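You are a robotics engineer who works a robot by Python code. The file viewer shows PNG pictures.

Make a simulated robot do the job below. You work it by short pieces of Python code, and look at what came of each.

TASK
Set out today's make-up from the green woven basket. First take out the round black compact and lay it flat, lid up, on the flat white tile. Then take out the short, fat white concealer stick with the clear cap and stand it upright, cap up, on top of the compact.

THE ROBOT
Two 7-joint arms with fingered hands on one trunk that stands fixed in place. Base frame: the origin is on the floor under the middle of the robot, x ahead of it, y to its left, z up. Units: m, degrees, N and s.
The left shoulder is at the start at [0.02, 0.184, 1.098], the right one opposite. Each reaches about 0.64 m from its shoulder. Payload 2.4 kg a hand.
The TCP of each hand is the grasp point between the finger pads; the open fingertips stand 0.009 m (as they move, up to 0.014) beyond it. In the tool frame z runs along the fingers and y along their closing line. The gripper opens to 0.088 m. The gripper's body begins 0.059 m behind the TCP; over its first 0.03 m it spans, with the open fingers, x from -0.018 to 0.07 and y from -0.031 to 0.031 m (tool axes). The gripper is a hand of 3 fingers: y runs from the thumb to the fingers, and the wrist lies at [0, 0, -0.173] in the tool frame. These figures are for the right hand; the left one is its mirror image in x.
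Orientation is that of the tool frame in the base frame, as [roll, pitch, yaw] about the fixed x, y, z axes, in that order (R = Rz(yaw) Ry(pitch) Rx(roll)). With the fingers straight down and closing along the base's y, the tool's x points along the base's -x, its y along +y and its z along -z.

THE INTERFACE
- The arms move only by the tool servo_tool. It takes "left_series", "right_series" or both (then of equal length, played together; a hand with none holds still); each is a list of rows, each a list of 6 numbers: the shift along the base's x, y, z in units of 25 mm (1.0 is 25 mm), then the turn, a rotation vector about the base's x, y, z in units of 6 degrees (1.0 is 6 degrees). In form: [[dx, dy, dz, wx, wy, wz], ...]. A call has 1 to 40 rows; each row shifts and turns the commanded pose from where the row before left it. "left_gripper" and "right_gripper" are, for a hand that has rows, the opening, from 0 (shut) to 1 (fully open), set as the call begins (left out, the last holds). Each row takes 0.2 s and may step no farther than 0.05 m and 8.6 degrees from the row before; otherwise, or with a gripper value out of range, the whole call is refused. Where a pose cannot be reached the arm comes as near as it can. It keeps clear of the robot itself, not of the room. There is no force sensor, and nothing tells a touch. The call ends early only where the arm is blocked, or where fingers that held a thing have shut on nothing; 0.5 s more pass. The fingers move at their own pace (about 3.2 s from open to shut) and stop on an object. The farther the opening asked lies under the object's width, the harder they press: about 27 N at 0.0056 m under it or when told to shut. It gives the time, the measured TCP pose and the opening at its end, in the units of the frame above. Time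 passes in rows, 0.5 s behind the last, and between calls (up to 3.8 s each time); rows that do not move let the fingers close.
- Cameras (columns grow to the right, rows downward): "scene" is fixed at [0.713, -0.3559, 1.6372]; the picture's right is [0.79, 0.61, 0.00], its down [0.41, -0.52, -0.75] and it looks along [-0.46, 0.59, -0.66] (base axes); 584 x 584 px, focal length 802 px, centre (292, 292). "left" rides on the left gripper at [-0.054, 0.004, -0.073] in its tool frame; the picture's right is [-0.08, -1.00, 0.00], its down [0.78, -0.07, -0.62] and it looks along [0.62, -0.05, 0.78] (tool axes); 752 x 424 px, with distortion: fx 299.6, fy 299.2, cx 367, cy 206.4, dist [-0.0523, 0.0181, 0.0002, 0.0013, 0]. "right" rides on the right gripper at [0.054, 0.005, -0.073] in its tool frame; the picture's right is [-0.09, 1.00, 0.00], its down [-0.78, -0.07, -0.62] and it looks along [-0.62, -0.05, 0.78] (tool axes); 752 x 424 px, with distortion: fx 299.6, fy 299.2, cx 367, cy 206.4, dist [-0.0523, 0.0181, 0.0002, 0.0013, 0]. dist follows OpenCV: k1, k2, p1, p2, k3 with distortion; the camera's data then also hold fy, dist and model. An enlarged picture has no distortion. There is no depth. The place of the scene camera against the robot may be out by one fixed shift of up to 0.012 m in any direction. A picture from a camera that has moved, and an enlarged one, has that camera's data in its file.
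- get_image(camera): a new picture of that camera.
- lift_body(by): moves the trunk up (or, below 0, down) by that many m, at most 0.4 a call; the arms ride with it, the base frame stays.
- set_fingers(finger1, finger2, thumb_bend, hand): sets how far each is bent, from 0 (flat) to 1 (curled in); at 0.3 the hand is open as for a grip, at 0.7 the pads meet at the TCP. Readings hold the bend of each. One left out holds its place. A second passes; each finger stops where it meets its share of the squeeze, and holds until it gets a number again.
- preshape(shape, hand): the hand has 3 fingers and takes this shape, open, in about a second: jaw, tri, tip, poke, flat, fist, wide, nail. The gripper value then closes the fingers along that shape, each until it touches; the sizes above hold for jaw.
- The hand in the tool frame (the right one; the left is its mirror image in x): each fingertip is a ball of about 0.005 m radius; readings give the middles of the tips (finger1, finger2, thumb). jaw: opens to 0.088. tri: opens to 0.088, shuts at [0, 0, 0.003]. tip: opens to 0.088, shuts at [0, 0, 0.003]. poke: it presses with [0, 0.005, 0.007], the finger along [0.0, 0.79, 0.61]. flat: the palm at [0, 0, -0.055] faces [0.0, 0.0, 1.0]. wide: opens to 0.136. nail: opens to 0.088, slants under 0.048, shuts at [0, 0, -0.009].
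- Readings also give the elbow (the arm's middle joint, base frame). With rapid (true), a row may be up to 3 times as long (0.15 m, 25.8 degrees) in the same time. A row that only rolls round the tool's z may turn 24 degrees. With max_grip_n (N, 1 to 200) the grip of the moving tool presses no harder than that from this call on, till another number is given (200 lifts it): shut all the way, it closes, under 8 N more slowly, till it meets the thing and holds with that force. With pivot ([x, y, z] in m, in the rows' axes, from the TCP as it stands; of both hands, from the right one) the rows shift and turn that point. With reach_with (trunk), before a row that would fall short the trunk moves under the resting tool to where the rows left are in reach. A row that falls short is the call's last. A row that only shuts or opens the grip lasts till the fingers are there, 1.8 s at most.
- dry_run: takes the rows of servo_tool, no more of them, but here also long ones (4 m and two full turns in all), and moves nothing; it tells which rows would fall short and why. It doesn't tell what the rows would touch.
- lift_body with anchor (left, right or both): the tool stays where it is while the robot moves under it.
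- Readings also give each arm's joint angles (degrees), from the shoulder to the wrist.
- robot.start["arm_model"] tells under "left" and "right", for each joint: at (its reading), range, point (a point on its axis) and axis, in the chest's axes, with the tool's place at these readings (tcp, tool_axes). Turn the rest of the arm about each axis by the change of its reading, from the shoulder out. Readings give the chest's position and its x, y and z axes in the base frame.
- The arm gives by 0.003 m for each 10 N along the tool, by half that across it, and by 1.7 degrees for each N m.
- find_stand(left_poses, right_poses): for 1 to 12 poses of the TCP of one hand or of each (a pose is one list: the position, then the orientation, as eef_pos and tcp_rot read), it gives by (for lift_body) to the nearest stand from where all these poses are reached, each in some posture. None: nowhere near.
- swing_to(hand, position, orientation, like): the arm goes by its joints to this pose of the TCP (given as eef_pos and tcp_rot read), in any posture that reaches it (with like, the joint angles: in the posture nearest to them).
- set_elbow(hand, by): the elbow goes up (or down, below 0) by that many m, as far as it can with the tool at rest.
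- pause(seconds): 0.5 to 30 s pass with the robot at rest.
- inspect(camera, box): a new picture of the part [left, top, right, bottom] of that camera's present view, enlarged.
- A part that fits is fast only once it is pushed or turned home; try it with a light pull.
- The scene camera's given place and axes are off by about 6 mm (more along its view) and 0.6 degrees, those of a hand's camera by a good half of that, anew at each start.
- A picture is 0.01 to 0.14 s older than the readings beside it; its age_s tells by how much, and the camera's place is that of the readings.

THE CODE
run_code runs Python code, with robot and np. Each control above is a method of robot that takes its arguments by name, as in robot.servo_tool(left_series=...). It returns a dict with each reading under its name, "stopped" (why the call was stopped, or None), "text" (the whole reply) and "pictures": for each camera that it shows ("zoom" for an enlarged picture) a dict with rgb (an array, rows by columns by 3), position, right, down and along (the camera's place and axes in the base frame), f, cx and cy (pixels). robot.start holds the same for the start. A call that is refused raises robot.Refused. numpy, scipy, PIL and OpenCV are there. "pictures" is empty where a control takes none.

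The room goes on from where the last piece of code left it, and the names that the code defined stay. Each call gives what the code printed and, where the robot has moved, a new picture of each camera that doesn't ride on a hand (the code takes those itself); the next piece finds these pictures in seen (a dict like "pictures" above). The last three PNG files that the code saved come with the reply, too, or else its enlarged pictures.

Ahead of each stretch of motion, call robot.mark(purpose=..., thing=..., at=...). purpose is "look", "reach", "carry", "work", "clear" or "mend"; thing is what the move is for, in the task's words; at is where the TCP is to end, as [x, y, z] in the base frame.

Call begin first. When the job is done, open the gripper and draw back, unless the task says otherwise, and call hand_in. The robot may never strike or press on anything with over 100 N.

Request:
begin()

```text
The code runs in /workdir/runs/start0.
time_s: 0.0
left_eef_pos: [0.0266, 0.4666, 1.0625]
left_tcp_rot: [180.0, 0.1, 179.9]
left_width: 0.0877
left_shape: jaw
left_bend: [0.3, 0.3, 0.3]
left_fingertips: [[-0.0083, 0.0487, 0.0025], [0.0084, 0.0486, 0.0029], [0.0002, -0.0505, 0.0025]]
left_joint angles: [142.8, 18.5, -108.7, 107.9, 42.9, -74.0, -38.1]
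left_elbow: [0.1457, 0.2822, 1.2769]
right_eef_pos: [0.2738, 0.0341, 1.0004]
right_tcp_rot: [179.9, 0.1, -179.8]
right_width: 0.0879
right_shape: jaw
right_bend: [0.3, 0.3, 0.3]
right_fingertips: [[0.0074, 0.0491, 0.0038], [-0.0081, 0.0491, 0.0036], [0.0002, -0.0501, 0.0035]]
right_joint angles: [141.6, -5.2, 52.7, 97.5, -32.4, -57.9, -24.0]
right_elbow: [0.1785, -0.1401, 1.2737]
trunk travel left (down, up): [-0.311, 0.519]
chest position: [0.0005, 0.0001, 1.0983]
chest axes: [[1.0, 0.0004, -0.0002], [-0.0004, 1.0, -0.0002], [0.0002, 0.0002, 1.0]]
at 0 s; pictures: scene
```

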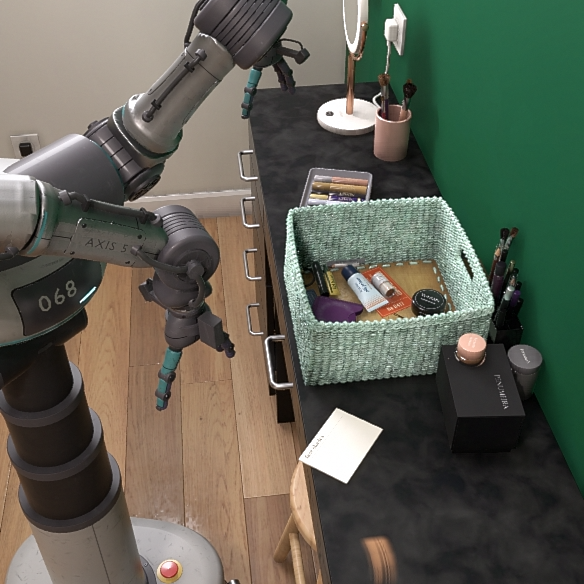

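```python
import numpy as np, cv2
from PIL import Image
print(robot.start.keys())
print(robot.start['arm_model'])
def save(p,name): Image.fromarray(np.asarray(p['rgb']).astype(np.uint8)).save(name)
z1=robot.inspect(camera='scene',box=[280,180,500,400])
print(z1['text']); 
p=z1['pictures']['zoom']; print({k:v for k,v in p.items() if k!='rgb'}, p['rgb'].shape)
save(p,'z1.png')
z2=robot.inspect(camera='scene',box=[355,245,455,345]); save(z2['pictures']['zoom'],'z2.png')
z3=robot.inspect(camera='scene',box=[285,390,395,500]); save(z3['pictures']['zoom'],'z3.png')
```

```text
dict_keys(['stopped', 'text', 'time_s', 'left_eef_pos', 'left_tcp_rot', 'left_width', 'left_shape', 'left_bend', 'left_fingertips', 'left_joint angles', 'left_elbow', 'right_eef_pos', 'right_tcp_rot', 'right_width', 'right_shape', 'right_bend', 'right_fingertips', 'right_joint angles', 'right_elbow', 'trunk travel left (down, up)', 'chest position', 'chest axes', 'pictures', 'arm_model'])
{'left': {'at': [142.77, 18.45, -108.7, 107.95, 42.88, -74.0, -38.05], 'range': [[-66.0, 170.0], [-23.0, 147.0], [-147.0, 147.0], [2.0, 144.0], [-164.0, 164.0], [-115.0, 115.0], [-172.0, 172.0]], 'point': [[0.0198, 0.123, 0.0003], [0.0198, 0.1842, 0.0003], [0.061, 0.2069, 0.0545], [0.1456, 0.2834, 0.1798], [0.1146, 0.352, 0.1788], [0.0256, 0.4657, 0.1375], [0.0257, 0.4658, 0.0825]], 'axis': [[0.0, -1.0, -0.0002], [-0.7963, -0.0001, 0.6049], [-0.5738, -0.3164, -0.7554], [-0.6929, -0.3042, 0.6538], [0.5922, -0.7573, 0.2753], [0.7877, 0.6161, 0.0006], [-0.0003, -0.0007, 1.0]], 'slides': [False, False, False, False, False, False, False], 'tcp': [0.0257, 0.4659, -0.0356], 'tool_axes': [[-1.0, 0.0003, -0.0003], [0.0003, 1.0, 0.0007], [0.0003, 0.0007, -1.0]]}, 'right': {'at': [141.56, -5.21, 52.73, 97.48, -32.37, -57.86, -24.02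], 'range': [[-66.0, 170.0], [-23.0, 147.0], [-147.0, 147.0], [2.0, 144.0], [-164.0, 164.0], [-115.0, 115.0], [-172.0, 172.0]], 'point': [[0.0198, -0.1233, 0.0002], [0.0198, -0.1845, 0.0002], [0.0642, -0.178, 0.0562], [0.1791, -0.142, 0.1755], [0.2211, -0.0823, 0.1568], [0.2729, 0.0339, 0.0771], [0.2731, 0.0339, 0.0221]], 'axis': [[0.0, -1.0, -0.0002], [0.7834, 0.0001, -0.6215], [0.619, 0.0907, 0.7802], [-0.6576, 0.6031, 0.4516], [0.3454, 0.774, -0.5307], [0.9139, -0.406, 0.0025], [0.0029, 0.0004, -1.0]], 'slides': [False, False, False, False, False, False, False], 'tcp': [0.2734, 0.034, -0.096], 'tool_axes': [[-1.0, -0.0011, -0.0029], [-0.0011, 1.0, 0.0004], [0.0029, 0.0004, -1.0]]}}
2.65 times; it has an f, cx and cy of its own
{'position': array([ 0.713 , -0.3559,  1.6372]), 'right': array([0.7893, 0.6141, 0.    ]), 'down': array([ 0.4063, -0.5222, -0.7498]), 'along': array([-0.4604,  0.5918, -0.6617]), 'f': 2129.6, 'cx': 31.9, 'cy': 297.3, 'age_s': 0.023} (584, 584, 3)
at 0 s; pictures: z1.png, z2.png, z3.png
```

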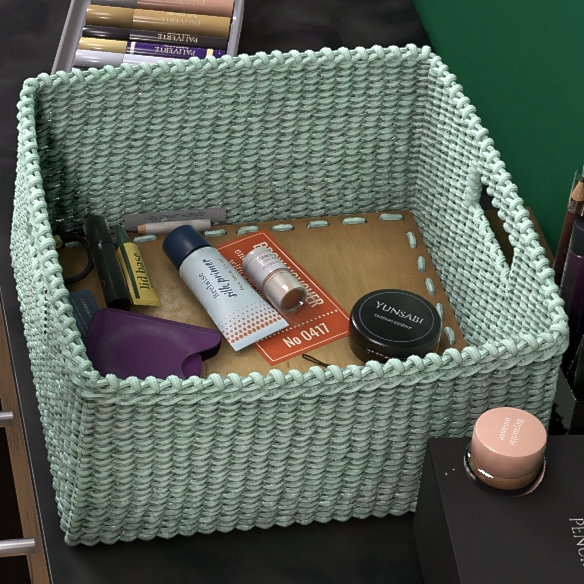

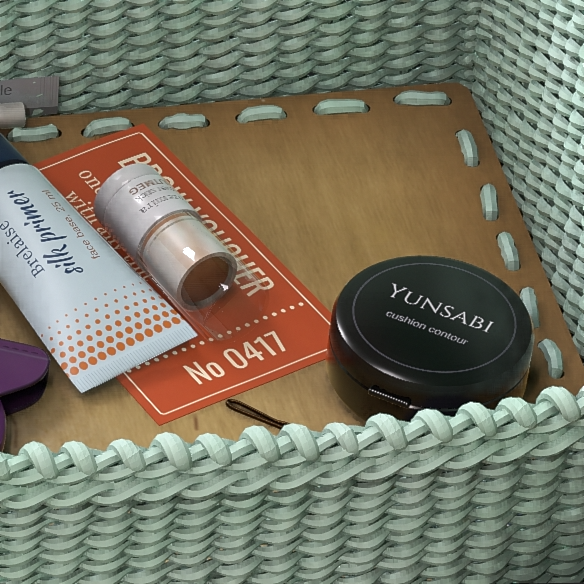

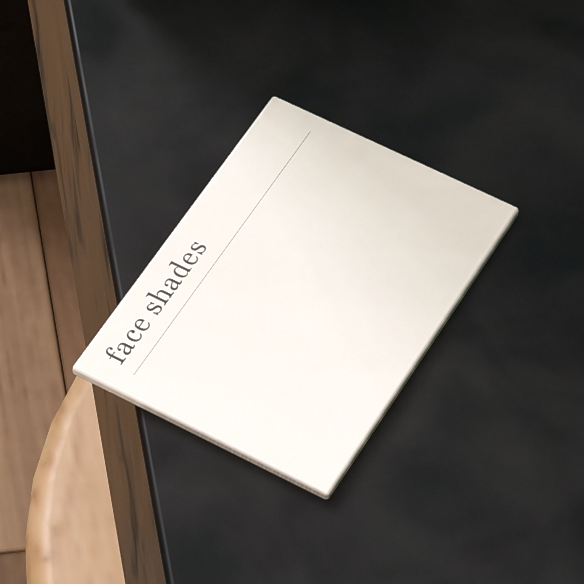

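```python
r0=robot.get_image(camera='right')['pictures']['right']; save(r0,'r0.png')
l0=robot.get_image(camera='left')['pictures']['left']; save(l0,'l0.png')
s0=robot.get_image(camera='scene')['pictures']['scene']
Image.fromarray(s0['rgb']).resize((1168,1168),Image.LANCZOS).save('s0.png')
for p in (r0,l0,s0): print({k:v for k,v in p.items() if k!='rgb'})
```

```text
{'position': array([0.219 , 0.0394, 1.0743]), 'right': array([ 8.330e-02,  9.965e-01, -4.000e-04]), 'down': array([ 0.7793, -0.0648,  0.6234]), 'along': array([ 0.6212, -0.0522, -0.7819]), 'f': 299.6, 'cx': 367.0, 'cy': 206.4, 'fy': 299.2, 'dist': array([-0.0523,  0.0181,  0.0002,  0.0013,  0.    ]), 'model': 'radial', 'age_s': 0.028}
{'position': array([0.0792, 0.4705, 1.1352]), 'right': array([ 8.340e-02, -9.965e-01, -4.000e-04]), 'down': array([-0.7809, -0.0656,  0.6211]), 'along': array([-0.619 , -0.0515, -0.7836]), 'f': 299.6, 'cx': 367.0, 'cy': 206.4, 'fy': 299.2, 'dist': array([-0.0523,  0.0181,  0.0002,  0.0013,  0.    ]), 'model': 'radial', 'age_s': 0.03}
{'position': array([ 0.713 , -0.3559,  1.6372]), 'right': array([0.7893, 0.6141, 0.    ]), 'down': array([ 0.4063, -0.5222, -0.7498]), 'along': array([-0.4604,  0.5918, -0.6617]), 'f': 802.3, 'cx': 292.0, 'cy': 292.0, 'age_s': 0.023}
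at 0 s; pictures: r0.png, l0.png, s0.png
```

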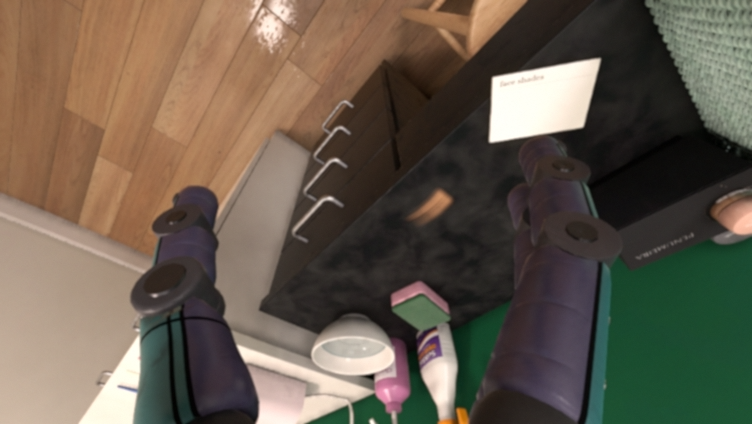

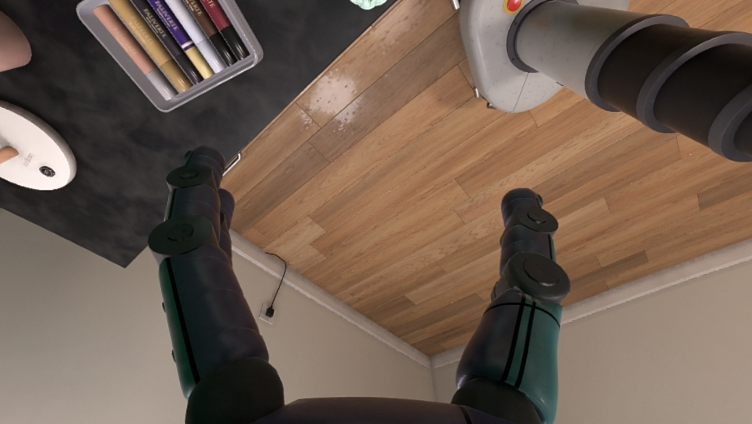

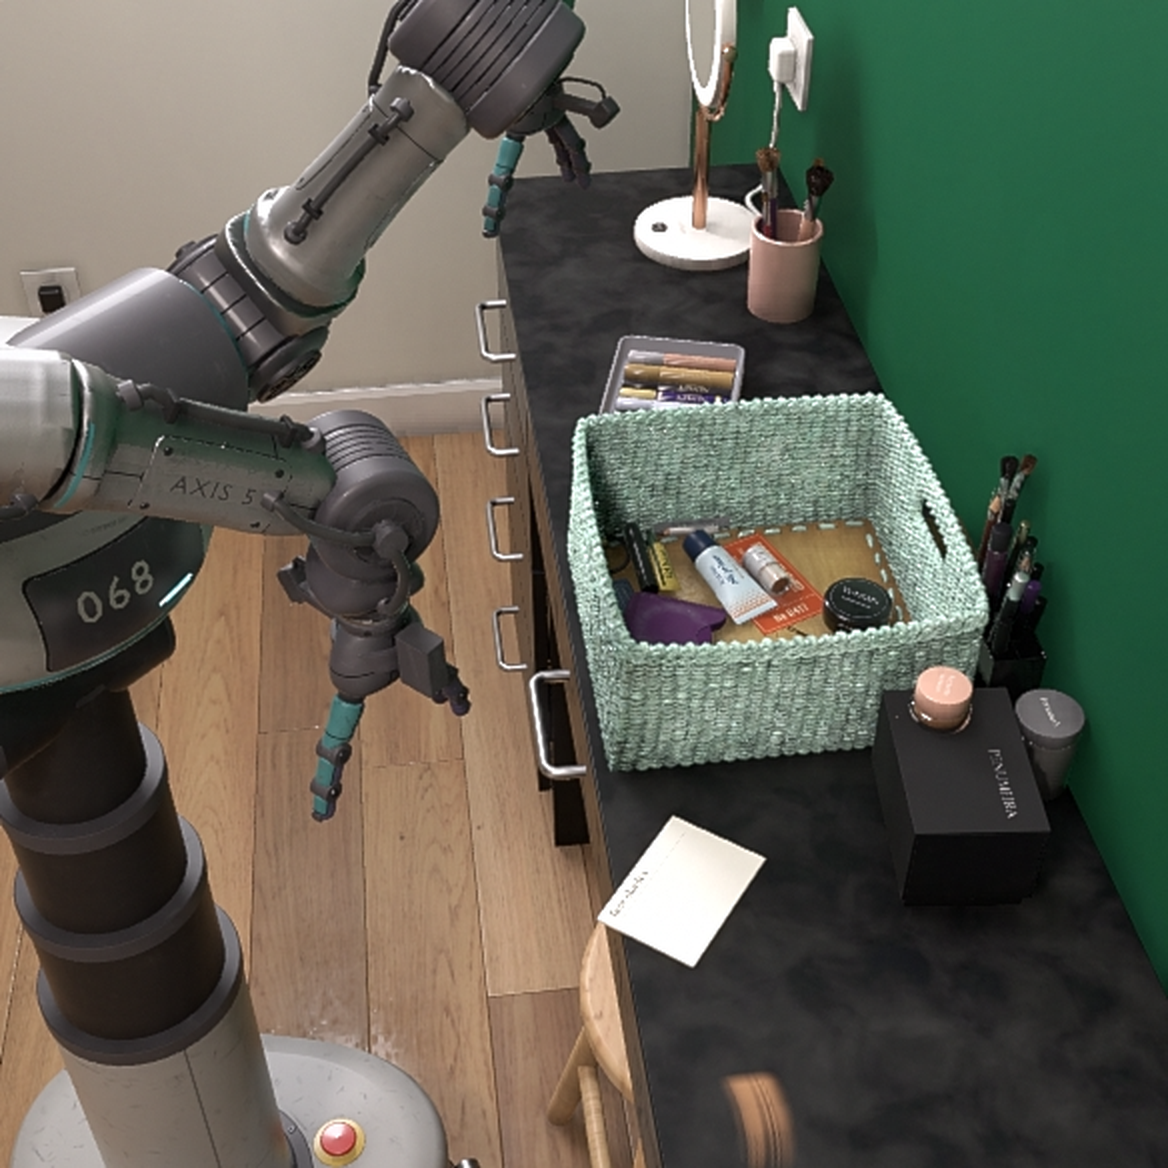

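```python
from scipy.spatial.transform import Rotation as Rot
def ray(p,u,v):
    if 'dist' in p and p.get('dist') is not None:
        K=np.array([[p['f'],0,p['cx']],[0,p.get('fy',p['f']),p['cy']],[0,0,1]])
        x,y=cv2.undistortPoints(np.array([[[u,v]]],float),K,np.array(p['dist'],float))[0,0]
    else:
        x,y=(u-p['cx'])/p['f'],(v-p['cy'])/p.get('fy',p['f'])
    d=p['right']*x+p['down']*y+p['along']
    return np.array(p['position'],float),d/np.linalg.norm(d)
def onz(p,u,v,z):
    o,d=ray(p,u,v); return o+d*(z-o[2])/d[2]
def tri(*rs):
    A=np.zeros((3,3));b=np.zeros(3)
    for o,d in rs:
        M=np.eye(3)-np.outer(d,d);A+=M;b+=M@o
    X=np.linalg.solve(A,b)
    return X,[float(np.linalg.norm(np.cross(X-o,d))) for o,d in rs]
def proj(p,X):
    X=np.atleast_2d(X)-p['position']
    c=np.stack([X@p['right'],X@p['down'],X@p['along']],1)
    x,y=c[:,0]/c[:,2],c[:,1]/c[:,2]
    if p.get('dist') is not None:
        k1,k2,p1,p2,k3=p['dist'];r=x*x+y*y;s=1+k1*r+k2*r*r+k3*r**3
        x,y=x*s+2*p1*x*y+p2*(r+2*x*x),y*s+p1*(r+2*y*y)+2*p2*x*y
    return np.stack([p['f']*x+p['cx'],p.get('fy',p['f'])*y+p['cy']],1)
np.set_printoptions(precision=4,suppress=True)
zr=robot.inspect(camera='right',box=[470,30,620,170])['pictures']['zoom']; save(zr,'zr.png'); print(zr['rgb'].shape,{k:v for k,v in zr.items() if k!='rgb'})
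zh=robot.inspect(camera='scene',box=[90,230,290,430])['pictures']['zoom']; save(zh,'zh.png')
zc=robot.inspect(camera='scene',box=[360,262,410,312])['pictures']['zoom']; save(zc,'zc.png')
```

```text
(421, 752, 3) {'position': array([0.219 , 0.0394, 1.0743]), 'right': array([ 0.0833,  0.9965, -0.0004]), 'down': array([ 0.7793, -0.0648,  0.6234]), 'along': array([ 0.6212, -0.0522, -0.7819]), 'f': 861.5, 'cx': -148.9, 'cy': 525.8, 'age_s': 0.028}
at 0 s; pictures: zr.png, zh.png, zc.png
```

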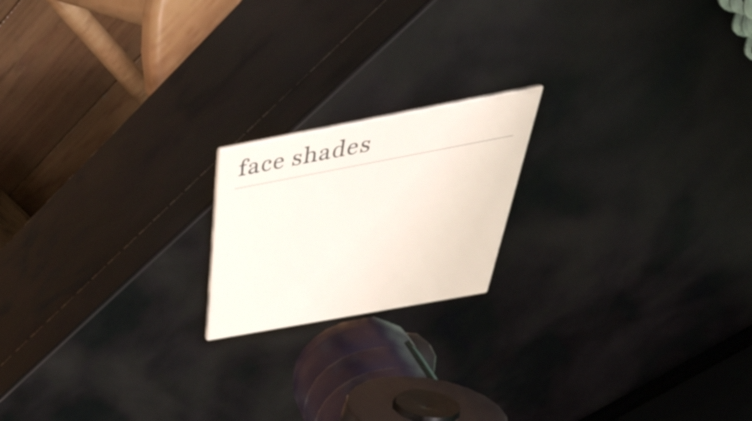

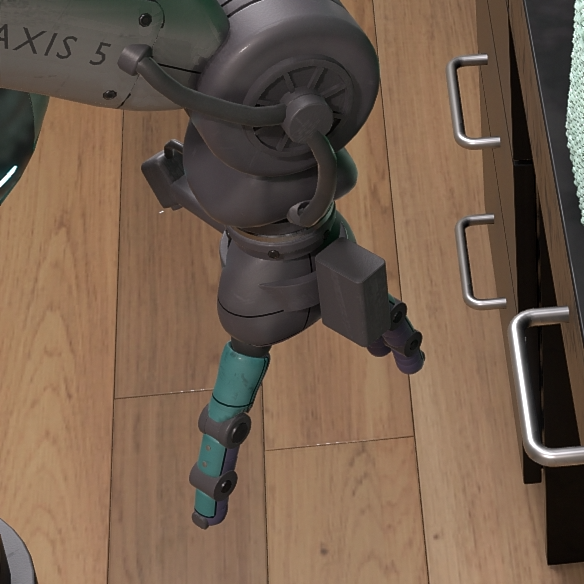

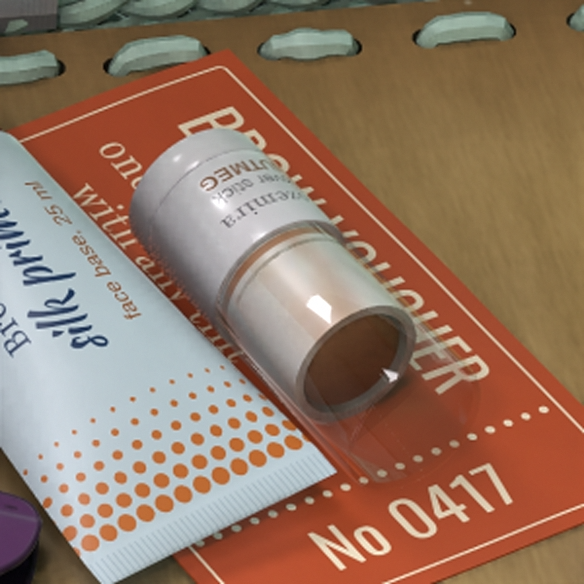

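```python
Z3=z3['pictures']['zoom'];Z1=z1['pictures']['zoom'];Z2=z2['pictures']['zoom']
pairs=[((73,371),(218,147)),((274,96),(543,85)),((519,208),(488,292)),((328,496),(206,340))]
T=[]
for a,b in pairs:
    X,e=tri(ray(Z3,*a),ray(zr,*b));print(X,e);T.append(X)
T=np.array(T);print([np.linalg.norm(T[i]-T[(i+1)%4]) for i in range(4)],T.mean(0))
print('cam in zh',proj(zh,r0['position']), proj(zh,[[0.2738,0.0341-0.05,0.997],[0.2738-0.008,0.0341+0.049,0.997],[0.2738+0.008,0.0341+0.049,0.997],[0.2738,0.0341,1.059],[0.2738,0.0341,1.173]]))
```

```text
[0.3154 0.1648 0.7553] [0.004220293046357106, 0.004220293046356973]
[0.3037 0.2709 0.754 ] [0.0034985438824883634, 0.0034985438824886228]
[0.3774 0.278  0.7564] [0.0031837071109105694, 0.003183707110910528]
[0.3891 0.1722 0.7578] [0.0039815859117399875, 0.003981585911739847]
[np.float64(0.10679151651535118), np.float64(0.0740514335474804), np.float64(0.10648318968077658), np.float64(0.07403023246814379)] [0.3464 0.2215 0.7559]
cam in zh [[176.3691 222.9289]] [[199.2914 532.3078]
 [370.1493 362.9655]
 [401.859  381.7526]
 [282.0079 328.7168]
 [250.6395  73.2406]]
at 0 s; pictures: none, as the robot has not moved
```

```python
def tool2base(st,side,P):
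    R=Rot.from_euler('xyz',st[side+'_tcp_rot'],degrees=True).as_matrix()
    return np.array(st[side+'_eef_pos'])+np.atleast_2d(P)@R.T
def overlay(p,pts,name,scale=1,lines=None):
    im=np.ascontiguousarray(p['rgb']).copy()
    if scale!=1: im=cv2.resize(im,None,fx=scale,fy=scale,interpolation=cv2.INTER_CUBIC)
    if pts is not None and len(pts):
        for u,v in proj(p,pts): cv2.circle(im,(int(round(u*scale)),int(round(v*scale))),2,(255,0,0),-1)
    for L in (lines or []):
        q=(proj(p,L)*scale).round().astype(np.int32); cv2.polylines(im,[q],False,(0,255,255),1,cv2.LINE_AA)
    Image.fromarray(im).save(name)
st=robot.start
tr=tool2base(st,'right',st['right_fingertips']); tl=tool2base(st,'left',st['left_fingertips'])
za=robot.inspect(camera='scene',box=[145,325,245,425])['pictures']['zoom']; overlay(za,tr,'za.png')
zb=robot.inspect(camera='scene',box=[220,40,320,140])['pictures']['zoom']; overlay(zb,tl,'zb.png')
print(proj(za,tr),proj(zb,tl))
for n,uv in dict(front_left_bottom=(68,545),front_right_bottom=(418,510)).items(): print(n,onz(Z1,*uv,0.752))
for z in (0.87,0.89,0.91):
    print(z,[onz(Z1,*uv,z)[:2] for uv in [(88,383),(30,85),(425,50),(560,335)]])
print('floor corner',onz(Z1,412,208,0.757),'compact',onz(Z2,432,320,0.78),'conc',onz(Z2,165,240,0.768))
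```

```text
[[421.2997 173.2074]
 [482.8567 208.6109]
 [ 77.1438 510.8828]] [[419.8848 318.9013]
 [369.0018 301.682 ]
 [144.9987 460.1687]]
front_left_bottom [0.2405 0.2841 0.752 ]
front_right_bottom [0.3805 0.4264 0.752 ]
0.87 [array([0.2437, 0.295 ]), array([0.0574, 0.485 ]), array([0.2298, 0.6665]), array([0.4203, 0.4793])]
0.89 [array([0.2559, 0.278 ]), array([0.0744, 0.463 ]), array([0.2424, 0.6399]), array([0.428 , 0.4576])]
0.91 [array([0.2681, 0.261 ]), array([0.0915, 0.4411]), array([0.255 , 0.6132]), array([0.4356, 0.4358])]
floor corner [0.243  0.6542 0.757 ] compact [0.3008 0.5302 0.78  ] conc [0.2181 0.5256 0.768 ]
at 0 s; pictures: za.png, zb.png
```

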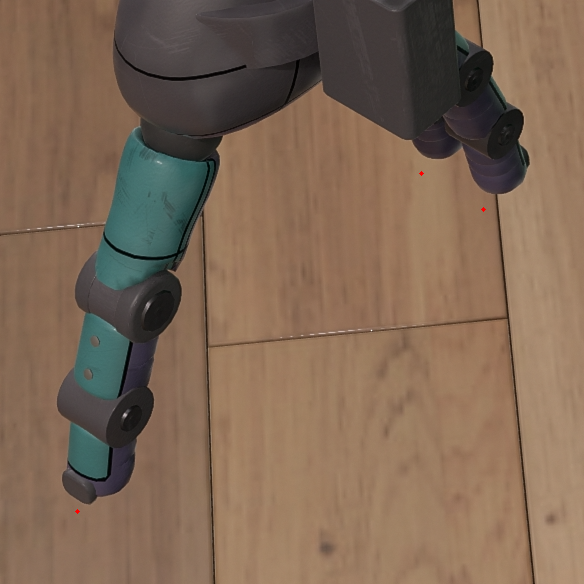

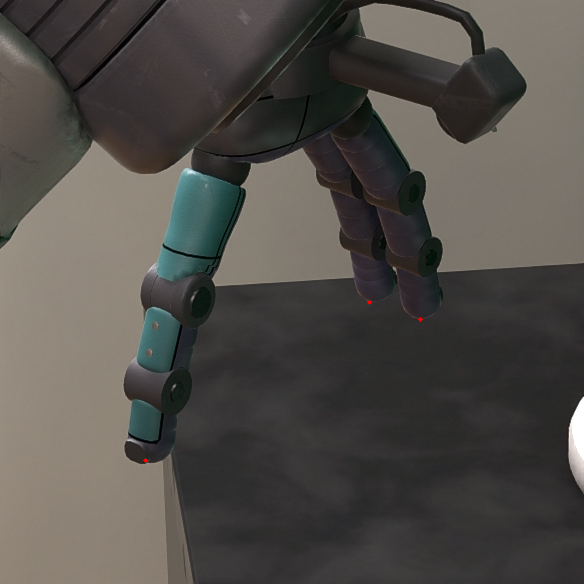

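```python
from scipy.optimize import least_squares
def corr(p,x):
    q=dict(p);R=Rot.from_rotvec(x[3:6]).as_matrix()
    q['position']=p['position']+x[:3]
    for k in('right','down','along'): q[k]=R@p[k]
    return q
oa=np.array([(437,134),(498,168),(105,469)]);ob=np.array([(420,299),(374,282),(155,442)])
def res(x):
    r=[((proj(corr(za,x),tr)-oa)/6).ravel(),((proj(corr(zb,x),tl)-ob)/5).ravel(),x[:3]/0.008,x[3:6]/np.radians(0.5),x[6:9]/0.003,x[9:12]/np.radians(0.35)]
    for a,b in pairs:
        X,e=tri(ray(corr(Z3,x),*a),ray(corr(zr,x[6:]),*b)); r.append([e[0]/0.0004])
    return np.concatenate(r)
sol=least_squares(res,np.zeros(12));XS=sol.x[:6];print(sol.x[:3],np.degrees(sol.x[3:6]),sol.x[6:9],np.degrees(sol.x[9:]),sol.cost)
S=lambda p:corr(p,XS)
T=np.array([tri(ray(S(Z3),*a),ray(corr(zr,sol.x[6:]),*b))[0] for a,b in pairs]);print(T,T.mean(0))
zt=T[:,2].mean()
for n,uv in dict(front_left_bottom=(68,545),front_right_bottom=(418,510)).items(): print(n,onz(S(Z1),*uv,zt-0.004))
for z in (0.86,0.88,0.90):
    print(z,[onz(S(Z1),*uv,z)[:2] for uv in [(88,383),(30,85),(425,50),(560,335)]])
print('floor corner',onz(S(Z1),412,208,zt),'compact',onz(S(Z2),432,320,zt+0.02),'conc',onz(S(zc),195,190,zt+0.011),onz(S(zc),357,362,zt+0.011))
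print('desk edge',[onz(S(s0),u/2,v/2,zt-0.004) for u,v in [(503,250),(640,1040)]],'wall',[onz(S(s0),u/2,v/2,zt-0.004) for u,v in [(880,385),(1168,990)]])
zz=robot.inspect(camera='scene',box=[402,276,458,332])['pictures']['zoom']; save(zz,'zz.png')
zl=robot.inspect(camera='scene',box=[60,0,340,280])['pictures']['zoom']; save(zl,'zl.png')
```

```text
[ 0.0044 -0.01    0.0013] [-0.1335  0.0886 -0.159 ] [ 0.0025  0.0007 -0.0017] [-0.1512 -0.0834 -0.1508] 3.4884179026010664
[[0.318  0.1612 0.751 ]
 [0.3066 0.2658 0.7524]
 [0.3803 0.2733 0.7538]
 [0.3919 0.1683 0.7536]] [0.3492 0.2172 0.7527]
front_left_bottom [0.2433 0.2761 0.7487]
front_right_bottom [0.3844 0.4182 0.7487]
0.86 [array([0.2423, 0.2934]), array([0.0541, 0.4863]), array([0.2298, 0.6689]), array([0.4222, 0.479 ])]
0.88 [array([0.2545, 0.2764]), array([0.0711, 0.4644]), array([0.2424, 0.6423]), array([0.4298, 0.4573])]
0.9 [array([0.2667, 0.2595]), array([0.0882, 0.4425]), array([0.2549, 0.6158]), array([0.4373, 0.4356])]
floor corner [0.2467 0.648  0.7527] compact [0.3029 0.5268 0.7727] conc [0.2016 0.5295 0.7637] [0.2401 0.5121 0.7637]
desk edge [array([-0.3085,  0.8115,  0.7487]), array([0.3947, 0.1054, 0.7487])] wall [array([0.1492, 0.8355, 0.7487]), array([0.6447, 0.345 , 0.7487])]
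at 0 s; pictures: zz.png, zl.png
```

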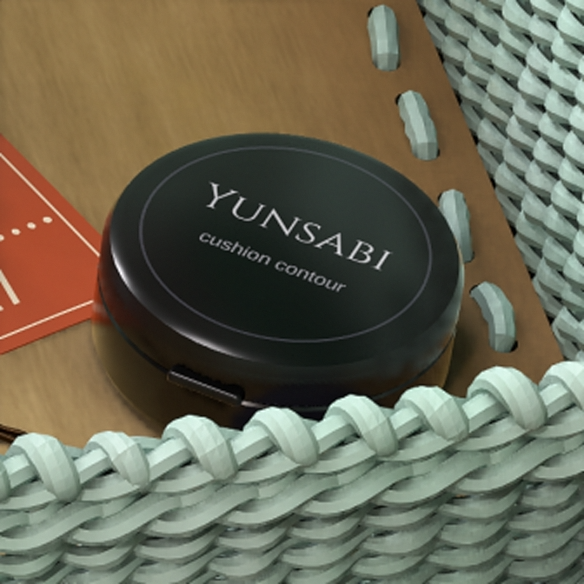

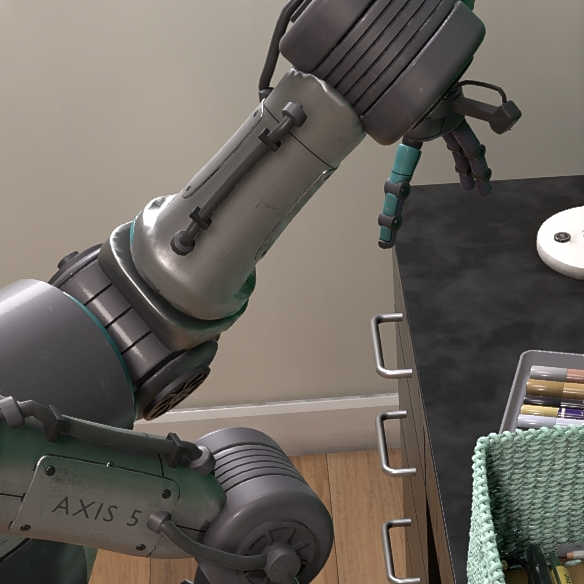

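```python
def ori(psi,t):
    psi,t=np.radians([psi,t]);e=np.array([np.cos(psi),np.sin(psi),0]);Z=np.array([0,0,1.])
    z=-(np.cos(t)*Z+np.sin(t)*e);x=-(np.cos(t)*e-np.sin(t)*Z)
    return Rot.from_matrix(np.stack([x,np.cross(z,x),z],1))
def pose(p,R): return [float(a) for a in p]+[float(a) for a in R.as_euler('xyz',degrees=True)]
P=[pose([0.303,0.527,0.763],ori(-135,12)),pose([0.28,0.50,0.93],ori(-135,12)),pose([0.349,0.217,0.765],ori(-135,12)),pose([0.225,0.519,0.765],ori(-24,20)),pose([0.25,0.48,0.93],ori(-24,20)),pose([0.349,0.217,0.80],ori(15,-70))]
for p in P: print(robot.find_stand(left_poses=[p])['text'])
print(robot.find_stand(left_poses=P))
M=robot.start['arm_model']['left']
def fk(q,chest=np.array([0.0005,0.0001,1.0983])):
    R=np.eye(3);t=np.zeros(3);pts=[]
    for i in range(7):
        a=np.array(M['axis'][i]);a/=np.linalg.norm(a);p=np.array(M['point'][i]);pts.append(R@p+t+chest)
        Ri=Rot.from_rotvec(a*np.radians(q[i]-M['at'][i])).as_matrix()
        t=t+R@(p-Ri@p);R=R@Ri
    return R@np.array(M['tcp'])+t+chest,R@np.array(M['tool_axes']).T,np.array(pts)
lo,hi=np.array(M['range']).T
def ik(p,R,q0,cz,w=0.0005):
    def f(q):
        a,b,_=fk(q,np.array([0,0,cz]));return np.r_[(a-p)*10,Rot.from_matrix(b@R.as_matrix().T).as_rotvec()*2,(q-q0)*w]
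    s=least_squares(f,np.clip(q0,lo+1,hi-1),bounds=(lo,hi));return s.x,np.abs(s.fun[:6]).max()
for cz in (1.098,1.02,0.98):
    q=np.array(M['at']);print(cz)
    for p in [P[1],P[0],P[2],P[4],P[3],P[4],P[5]]:
        q,e=ik(np.array(p[:3]),Rot.from_euler('xyz',p[3:],degrees=True),q,cz);pts=fk(q,np.array([0,0,cz]))[2]
        print(q.round(),round(e,3),pts[3],pts[5])
```

```text
by: -0.1
by: 0.0
by: 0.0
by: -0.2
by: 0.0
by: 0.0
{'stopped': None, 'text': 'by: -0.1', 'by': -0.1, 'pictures': {}}
1.098
[ 139.   31.  -44.   86.   19.  -35. -110.] 0.001 [0.1624 0.323  1.2335] [0.2545 0.4746 1.0994]
[  90.   44.  -17.   48.   31.  -33. -112.] 0.001 [0.1873 0.3551 1.0735] [0.2773 0.5014 0.9324]
[107.  -9. -10.  97.  51.  -4. -89.] 0.001 [0.2542 0.1518 1.1417] [0.3235 0.1917 0.9343]
[110.  12. -64.  77.  41. -65.  -4.] 0.001 [0.2396 0.2557 1.1652] [0.3038 0.4558 1.0927]
[ 79.  29. -49.  50.  50. -55.   2.] 0.001 [0.2131 0.3159 1.042 ] [0.2789 0.4948 0.9277]
[109.  11. -66.  77.  43. -66.  -5.] 0.0 [0.2411 0.2542 1.1616] [0.3041 0.456  1.0927]
[  74.   39.   40.  114.  164.  -94. -131.] 0.004 [0.2028 0.3223 1.0254] [0.1917 0.1753 0.859 ]
1.02
[ 143.   21.  -54.   82.   27.  -50. -114.] 0.001 [0.161  0.2911 1.1832] [0.2545 0.4746 1.0993]
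[ 111.   38.  -34.   64.   34.  -36. -116.] 0.0 [0.1935 0.3444 1.0654] [0.2774 0.5015 0.9323]
[123. -15. -15. 107.  52. -14. -89.] 0.001 [0.2289 0.1276 1.125 ] [0.3235 0.1917 0.9343]
[119.  10. -71.  74.  35. -75.  -4.] 0.001 [0.2265 0.2498 1.1245] [0.3038 0.4558 1.0927]
[ 96.  24. -56.  66.  45. -57.  -4.] 0.0 [0.2289 0.3029 1.028 ] [0.279  0.4949 0.9277]
[118.  10. -72.  74.  35. -76.  -5.] 0.0 [0.2272 0.2496 1.1233] [0.304  0.4559 1.0927]
[  76.   55.   57.  132.  164.  -93. -151.] 0.011 [0.1667 0.3674 0.9678] [0.1911 0.1756 0.858 ]
0.98
[ 144.   18.  -60.   77.   30.  -60. -115.] 0.001 [0.1614 0.2791 1.1501] [0.2544 0.4746 1.0993]
[ 118.   34.  -42.   68.   37.  -41. -118.] 0.0 [0.195  0.333  1.0515] [0.2774 0.5016 0.9323]
[130. -20. -19. 110.  53. -23. -90.] 0.001 [0.2101 0.1086 1.1065] [0.3235 0.1917 0.9343]
[122.  10. -75.  69.  33. -82.  -5.] 0.001 [0.2186 0.2505 1.0984] [0.3038 0.4558 1.0926]
[103.  22. -61.  69.  42. -60.  -6.] 0.0 [0.2298 0.2964 1.0148] [0.279  0.4949 0.9277]
[122.  10. -75.  69.  33. -83.  -5.] 0.0 [0.2188 0.2506 1.098 ] [0.304  0.4559 1.0927]
[  53.   62.   91.  139.  164.  -91. -172.] 0.027 [0.1271 0.3837 0.8992] [0.1903 0.175  0.8559]
at 0 s; pictures: scene
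```

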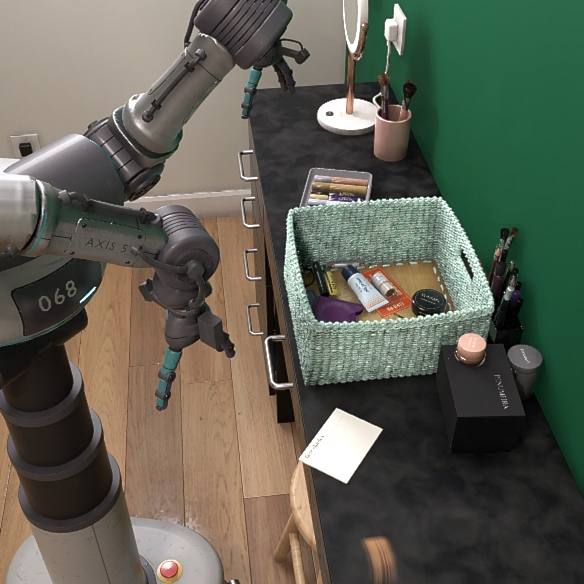

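```python
rng=np.random.default_rng(0)
def sols(p,R,cz,n=40):
    out=[]
    for i in range(n):
        q0=lo+(hi-lo)*rng.random(7)
        q,e=ik(np.array(p),R,q0,cz,w=0.00005)
        if e<0.004: out.append(np.r_[q,fk(q,np.array([0,0,cz]))[2][3]])
    return np.array(sorted(out,key=lambda a:(a[5]>0,a[2])))
for phi,t in [(10,-70),(10,-55)]:
    print(phi,t)
    for s in sols([0.349,0.217,0.80],ori(phi,t),0.998,30): print(s[:7].round(),s[7:].round(3))
def rows_to(p0,R0,p1,R1,n):
    d=(np.array(p1)-np.array(p0))/n/0.025;w=np.degrees((R1*R0.inv()).as_rotvec())/n/6
    return [list(map(float,np.r_[d,w]))]*n
p0=np.array(st['left_eef_pos']);R0=Rot.from_euler('xyz',st['left_tcp_rot'],degrees=True)
up=np.array([0,0,0.1])
W=[([0.27,0.50,0.93],ori(-135,12),5),([0.303,0.527,0.763],ori(-135,12),2),([0.28,0.50,0.93],ori(-135,12),2),([0.349,0.217,0.93],ori(-135,12),2),([0.349,0.217,0.765],ori(-135,12),2),([0.349,0.217,0.93],ori(-135,12),2),([0.25,0.48,0.93],ori(-24,20),4),([0.225,0.519,0.765],ori(-24,20),2),([0.25,0.48,0.93],ori(-24,20),2),([0.349,0.217,0.93],ori(10,-40),5),([0.349,0.217,0.80],ori(10,-70),5)]
rows=[];p,R=p0,R0
for a,b,n in W:
    rows+=rows_to(p,R,a+up,b,n);p,R=a+up,b
print(robot.dry_run(left_series=rows))
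```

```text
10 -70
[ 111.  -23.  -13.  137. -164.  -87.  -61.] [0.236 0.096 1.056]
[ 111.  -23.  -13.  137. -164.  -87.  -61.] [0.236 0.096 1.056]
[ 111.  -23.  -13.  137. -164.  -87.  -61.] [0.236 0.096 1.056]
[  80.   61.   57.  137.  164.  -86. -157.] [0.15  0.383 0.96 ]
[  47.   65.   94.  137.  161.  -82. -172.] [0.112 0.39  0.915]
[ 16.  59. 129. 137. 159. -76. 172.] [0.074 0.379 0.868]
[ 16.  59. 129. 137. 159. -76. 172.] [0.074 0.379 0.868]
[111. -23. -13. 137.  16.  87. 119.] [0.236 0.096 1.056]
[114.   3.  -0. 137.   8.  92.  92.] [0.248 0.195 1.073]
[ 96.  53.  37. 137. -12.  90.  36.] [0.179 0.365 0.994]
[ 74.  63.  63. 137. -17.  86.  20.] [0.143 0.386 0.952]
[ 73.  63.  65. 137. -17.  85.  20.] [0.141 0.386 0.95 ]
[ 65.  64.  73. 137. -18.  84.  16.] [0.132 0.388 0.939]
[ 53.  65.  87. 137. -19.  82.  11.] [0.119 0.39  0.922]
[ 47.  65.  93. 137. -19.  82.   8.] [0.113 0.39  0.915]
[ 34.  64. 109. 137. -20.  79.   2.] [0.098 0.388 0.897]
[  5.  53. 143. 137. -22.  72. -17.] [0.054 0.365 0.843]
[  2.  50. 147. 137. -22.  71. -21.] [0.047 0.358 0.834]
[  2.  50. 147. 137. -22.  71. -21.] [0.047 0.358 0.834]
10 -55
[126. -12.  -8. 138.   4.  65. 108.] [0.225 0.138 1.114]
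[127.   2.  -1. 138.   7.  66.  91.] [0.227 0.194 1.121]
[127.  12.   4. 138.   8.  68.  80.] [0.223 0.234 1.117]
[126.  20.   7. 138.   9.  69.  71.] [0.218 0.263 1.11 ]
[123.  32.  15. 138.  10.  71.  57.] [0.205 0.307 1.09 ]
[117.  46.  25. 138.  10.  74.  41.] [0.186 0.347 1.057]
[112.  51.  32. 138.  10.  75.  34.] [0.176 0.362 1.039]
[ 82.  65.  69. 138.   9.  79.  12.] [0.14  0.391 0.971]
[ 57.  67.  96. 138.   8.  80.   1.] [0.121 0.393 0.936]
[ 48.  66. 106. 138.   7.  81.  -3.] [0.114 0.392 0.922]
[ 37.  64. 119. 138.   6.  81.  -9.] [0.105 0.389 0.905]
{'stopped': None, 'text': 'left hand would fall short: row 31, 32, 33 (row 31: joint 2, 4, 5 at its end (1 is at the shoulder); short by 0.028 m and 6.0 degrees; another posture of the arm reaches the last pose; with reach_with the robot looks for a place from which the rows are in reach)\nleft fingertips at the last pose, as now bent (base frame): [[0.346, 0.266, 0.906], [0.34, 0.265, 0.891], [0.36, 0.168, 0.898]]', 'left hand would fall short': 'row 31, 32, 33 (row 31: joint 2, 4, 5 at its end (1 is at the shoulder); short by 0.028 m and 6.0 degrees; another posture of the arm reaches the last pose; with reach_with the robot looks for a place from which the rows are in reach)', 'left fingertips at the last pose, as now bent (base frame)': [[0.346, 0.266, 0.906], [0.34, 0.265, 0.891], [0.36, 0.168, 0.898]], 'pictures': {}}
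at 0 s; pictures: scene
```

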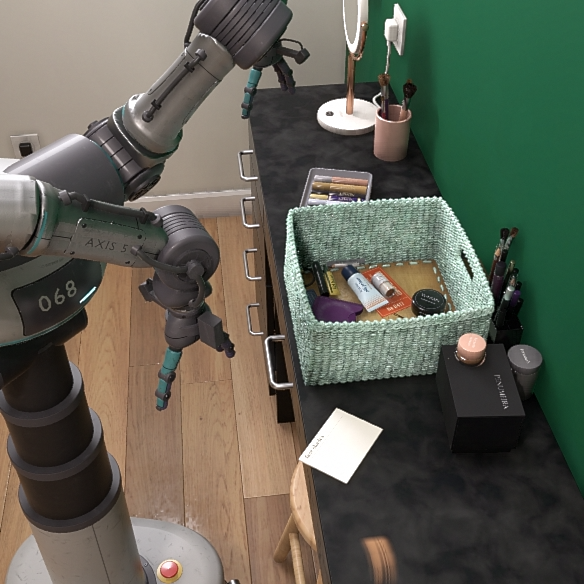

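```python
def dry(W,dz=0,p=None,R=None):
    rows=[];p=p0 if p is None else p;R=R0 if R is None else R
    for a,b,n in W:
        a=np.array(a)+[0,0,dz];rows+=rows_to(p,R,a,b,n);p,R=a,b
    r=robot.dry_run(left_series=rows);return len(rows),r['text'].split('\n')[0][:230]
W1=[([0.27,0.50,0.93],ori(-135,12),5),([0.303,0.527,0.76],ori(-135,12),3),([0.28,0.50,0.93],ori(-135,12),2),([0.349,0.217,0.93],ori(-135,12),2),([0.349,0.217,0.765],ori(-135,12),2),([0.349,0.217,0.93],ori(-135,12),1),([0.25,0.48,0.93],ori(-24,20),4),([0.225,0.519,0.76],ori(-24,20),3),([0.25,0.48,0.93],ori(-24,20),2)]
for dz in (0,0.03,0.05): print(dz,dry(W1,dz))
for dz in (0,0.04):
  for phi in (-20,0,20,35,50):
    print(dz,phi,dry(W1+[([0.349,0.25,0.94],ori(phi,-35),8),([0.349,0.217,0.80],ori(phi,-70),8)],dz))
```

```text
0 (24, 'every row is in reach')
0.03 (24, 'every row is in reach')
0.05 (24, 'every row is in reach')
0 -20 (40, 'every row is in reach')
0 0 (40, 'every row is in reach')
0 20 (40, 'left hand would fall short: row 34, 35, 36, 37, 38, 39, 40 (row 34: joint 2, 5 at its end (1 is at the shoulder); short by 0.01 m and 2.0 degrees; another posture of the arm reaches the last pose; with reach_with the robot looks f')
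0 35 (40, 'left hand would fall short: row 33, 34, 35, 36, 37, 38, 39, 40 (row 33: joint 2, 5 at its end (1 is at the shoulder); short by 0.01 m and 3.0 degrees; another posture of the arm reaches the last pose; with reach_with the robot loo')
0 50 (40, 'left hand would fall short: row 32, 36 (row 32: joint 2 at its end (1 is at the shoulder); short by 0.008 m and 3.0 degrees; another posture of the arm reaches the last pose; with reach_with the robot looks for a place from which ')
0.04 -20 (40, 'every row is in reach')
0.04 0 (40, 'left hand would fall short: row 37, 38, 39, 40 (row 37: joint 5 at its end (1 is at the shoulder); short by 0.009 m and 2.0 degrees; another posture of the arm reaches the last pose; with reach_with the robot looks for a place fro')
0.04 20 (40, 'left hand would fall short: row 35, 36, 37, 38, 39, 40 (row 35: joint 2, 5 at its end (1 is at the shoulder); short by 0.018 m and 4.0 degrees; another posture of the arm reaches the last pose; with reach_with the robot looks for ')
0.04 35 (40, 'every row is in reach')
0.04 50 (40, 'left hand would fall short: row 33, 34, 35, 36, 37, 38, 39, 40 (row 33: joint 2 at its end (1 is at the shoulder); short by 0.014 m and 3.0 degrees; another posture of the arm reaches the last pose; with reach_with the robot looks')
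at 0 s; pictures: scene
```

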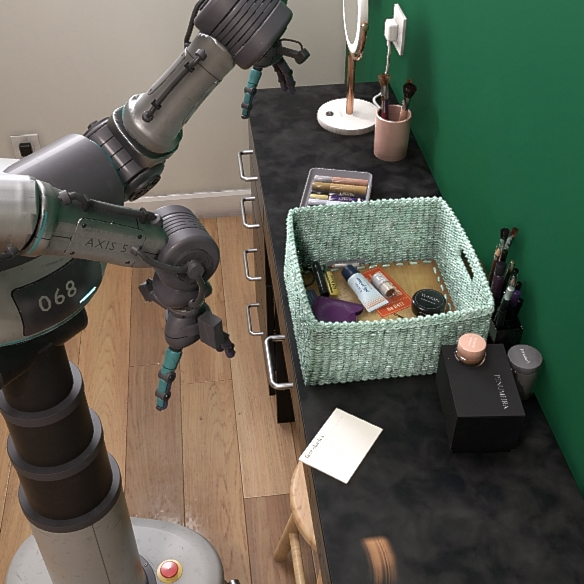

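```python
from scipy.spatial.transform import Slerp
from scipy.ndimage import gaussian_filter1d
cur=dict(robot.start)
def here(): return np.array(cur['left_eef_pos']),Rot.from_euler('xyz',cur['left_tcp_rot'],degrees=True)
def plan(W,step=0.03,turn=7.0,blend=0.9,start=None):
    p,R=start or here();Ps=[p]+[np.array(w[0],float) for w in W];Rs=[R]+[w[1] for w in W]
    seg=[max(np.linalg.norm(Ps[i+1]-Ps[i])/(W[i][2] if len(W[i])>2 else step),np.degrees((Rs[i+1]*Rs[i].inv()).magnitude())/turn,0.3) for i in range(len(W))]
    tt=np.r_[0,np.cumsum(seg)];pad=2*blend
    fine=np.arange(-pad,tt[-1]+pad+0.05,0.05);c=np.clip(fine,0,tt[-1])
    PP=np.stack([np.interp(c,tt,np.array(Ps)[:,k]) for k in range(3)],1)
    Q=Slerp(tt,Rot.concatenate(Rs))(c).as_quat()
    for i in range(1,len(Q)):
        if Q[i]@Q[i-1]<0: Q[i]*=-1
    PP=gaussian_filter1d(PP,blend/0.05,axis=0,mode='nearest',truncate=2);Q=gaussian_filter1d(Q,blend/0.05,axis=0,mode='nearest',truncate=2)
    n=int(np.ceil(fine[-1]-fine[0]));idx=np.linspace(0,len(fine)-1,n+1).round().astype(int)
    PP=PP[idx];RR=Rot.from_quat(Q[idx])
    rows=[list(map(float,np.r_[(PP[i+1]-PP[i])/0.025,np.degrees((RR[i+1]*RR[i].inv()).as_rotvec())/6])) for i in range(n)]
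    return rows,PP,RR
def show():
    print({k:cur.get(k) for k in('stopped','time_s','left_eef_pos','left_tcp_rot','left_width','left_bend','left_fingertips','left_joint angles','left_elbow','chest position')})
def go(W,extra=0,kw={},**k):
    global cur
    rows,PP,RR=plan(W,**k);rows+=[[0.]*6]*extra
    r=robot.servo_tool(left_series=rows,**kw);cur={**cur,**r};print(len(rows),'rows');show();return r
def pic(cam='left',name=None):
    p=robot.get_image(camera=cam)['pictures'][cam]
    if name: save(p,name)
    return p
def zoom(cam,box,name=None):
    p=robot.inspect(camera=cam,box=[int(b) for b in box])['pictures']['zoom']
    if name: save(p,name)
    return p
robot.mark(purpose='reach',thing='round black compact',at=[0.303,0.527,0.762])
r=go([([0.276,0.500,0.92],ori(-135,12))],kw=dict(left_gripper=0.86),turn=7.5)
l1=pic('left','l1.png')
```

```text
22 rows
{'stopped': None, 'time_s': 4.7, 'left_eef_pos': [0.2741, 0.5004, 0.9199], 'left_tcp_rot': [179.8, -11.9, 45.0], 'left_width': 0.0737, 'left_bend': [0.36, 0.36, 0.36], 'left_fingertips': [[-0.0077, 0.0427, 0.0029], [0.0085, 0.0431, 0.0042], [-0.0001, -0.0433, 0.0026]], 'left_joint angles': [135.9, 29.8, -46.1, 86.8, 28.7, -34.4, -117.5], 'left_elbow': [0.1707, 0.3192, 1.2273], 'chest position': [0.0006, 0.0, 1.0979]}
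at 5 s; pictures: scene, l1.png
```

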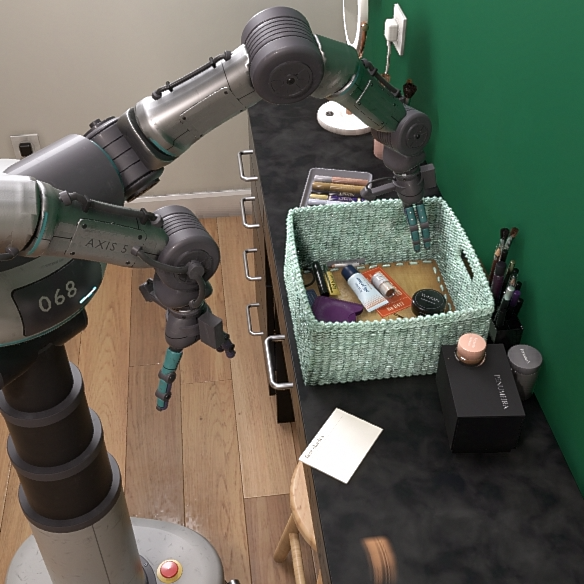

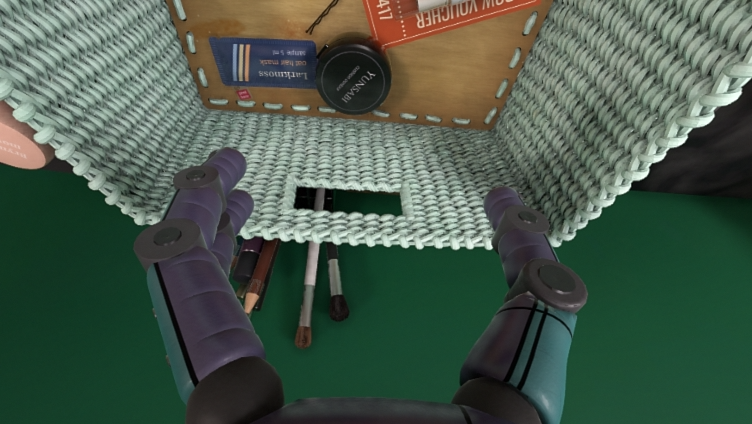

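```python
a1=zoom('left',[250,0,470,124],'a1.png')
h1=zoom('scene',[345,130,475,260]);
tl1=tool2base(cur,'left',cur['left_fingertips']);st1=dict(cur)
ax=[tool2base(cur,'left',[[x,0,0],[x,0,-0.17]]) for x in (0,0.02,0.04,0.06,-0.07)]+[tool2base(cur,'left',[[-0.07,0,z],[0.06,0,z]]) for z in(-0.06,-0.09,-0.12)]
overlay(S(h1),tl1,'h1.png',scale=1.5,lines=ax)
a2=zoom('left',[150,0,600,254],'a2.png')
```

```text
at 5 s; pictures: a1.png, h1.png, a2.png
```

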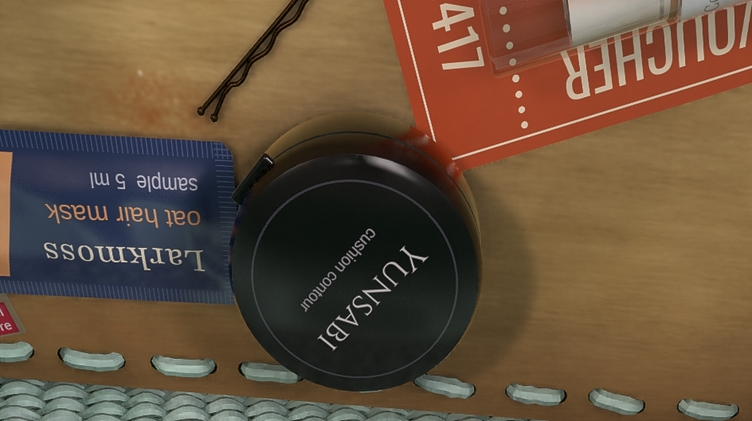

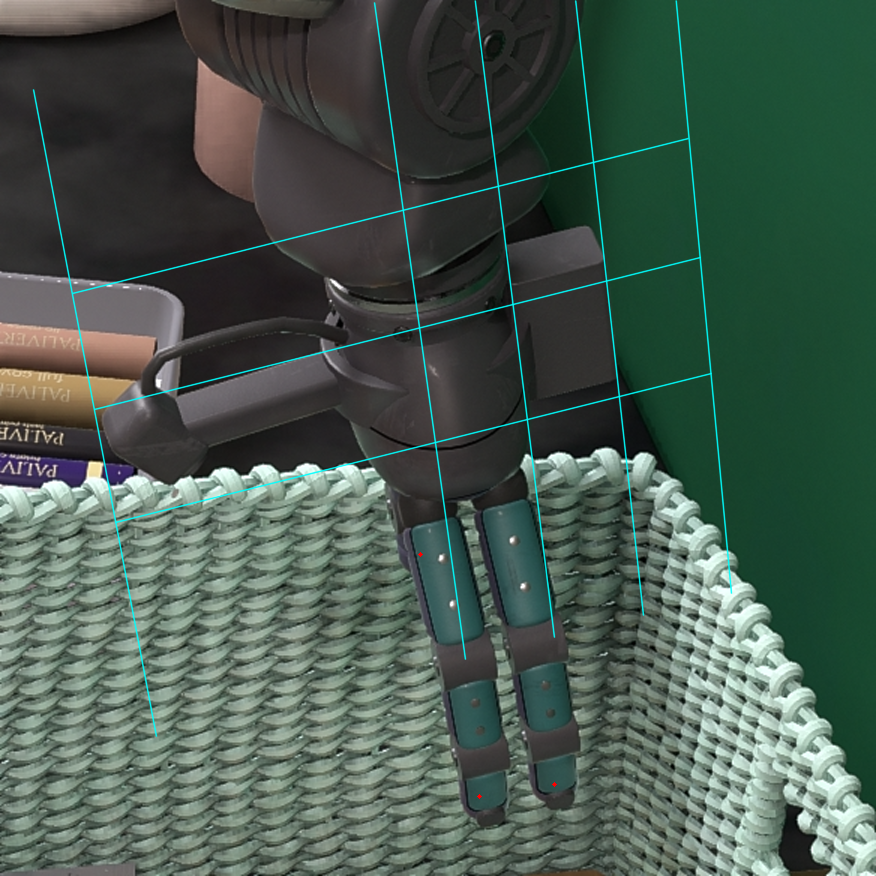

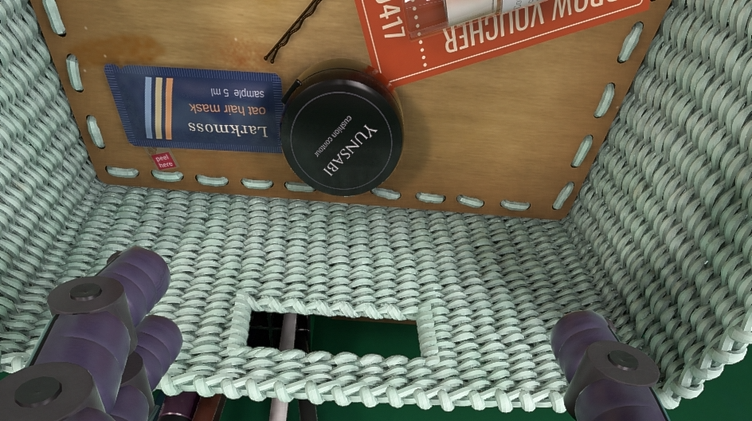

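```python
print('lid',tri(ray(a1,354.5,279.5),ray(S(zz),285.5,244)))
print('Y',tri(ray(a1,402,248),ray(S(zz),212,207)))
print('dot',tri(ray(a1,524,125),ray(S(zc),545,410)))
print('cornerC',tri(ray(a2,563,220),ray(S(Z1),412,208)))
print('rimC',tri(ray(l1,556,238),ray(S(Z1),425,50)))
print('rimD',tri(ray(l1,143,220),ray(S(Z1),560,335)))
for z in (0.772,0.776):
    E=np.array([onz(a1,*uv,z) for uv in [(252,280),(457,280),(354,181),(355,378)]]);print(E,E.mean(0))
    E=np.array([onz(a1,*uv,z-0.005) for uv in [(230,265),(482,265)]]);print(E.mean(0),np.linalg.norm(E[0]-E[1]))
print('floor edge',onz(a2,350,203,0.753),'rim',onz(a2,370,400,0.875))
print('tips in l1',proj(l1,tl1))
```

```text
lid (array([0.3072, 0.5194, 0.7814]), [0.0003770624662820259, 0.00037706246628224855])
Y (array([0.2945, 0.5199, 0.7821]), [0.0009910919040698957, 0.00099109190406977])
dot (array([0.2653, 0.5241, 0.7605]), [0.0012073432573024483, 0.0012073432573024279])
cornerC (array([0.2526, 0.6347, 0.7638]), [0.00041894164697435233, 0.00041894164697448883])
rimC (array([0.2414, 0.645 , 0.8757]), [0.0019965852269273653, 0.001996585226927322])
rimD (array([0.4273, 0.4674, 0.8734]), [0.0021330658571218383, 0.002133065857121818])
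[[0.3288 0.5086 0.772 ]
 [0.2937 0.5377 0.772 ]
 [0.2971 0.5075 0.772 ]
 [0.3277 0.5414 0.772 ]] [0.3118 0.5238 0.772 ]
[0.3106 0.5225 0.767 ] 0.05665385069834539
[[0.3269 0.5075 0.776 ]
 [0.2925 0.536  0.776 ]
 [0.2958 0.5064 0.776 ]
 [0.3258 0.5397 0.776 ]] [0.3103 0.5224 0.776 ]
[0.3091 0.5211 0.771 ] 0.055586923189902
floor edge [0.3385 0.559  0.753 ] rim [0.3348 0.5736 0.875 ]
tips in l1 [[222.495  157.2115]
 [233.2844 199.5935]
 [506.8212 199.0896]]
at 5 s; pictures: none, as the robot has not moved
```

```python
Rc=ori(-135,10)
rows,_,_=plan([([0.302,0.514,0.80],Rc),([0.307,0.519,0.768],Rc)]);print(robot.dry_run(left_series=rows)['text'])
r=go([([0.302,0.514,0.80],Rc)],step=0.025)
l2=pic('left','l2.png');st2=dict(cur)
b1=zoom('left',[200,0,540,230],'b1.png')
h2=zoom('scene',[370,210,500,340],'h2.png')
```

```text
every row is in reach
left fingertips at the last pose, as now bent (base frame): [[0.333, 0.483, 0.763], [0.344, 0.494, 0.766], [0.277, 0.55, 0.765]]
9 rows
{'stopped': None, 'time_s': 6.9, 'left_eef_pos': [0.3022, 0.5153, 0.7982], 'left_tcp_rot': [-179.8, -10.1, 45.1], 'left_width': 0.0737, 'left_bend': [0.36, 0.36, 0.36], 'left_fingertips': [[-0.0077, 0.0427, 0.0029], [0.0085, 0.0431, 0.0042], [-0.0001, -0.0433, 0.0026]], 'left_joint angles': [102.7, 39.6, -26.9, 60.4, 33.1, -33.7, -113.6], 'left_elbow': [0.1969, 0.3441, 1.1138], 'chest position': [0.0006, 0.0001, 1.0988]}
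at 7 s; pictures: scene, l2.png, b1.png, h2.png
```

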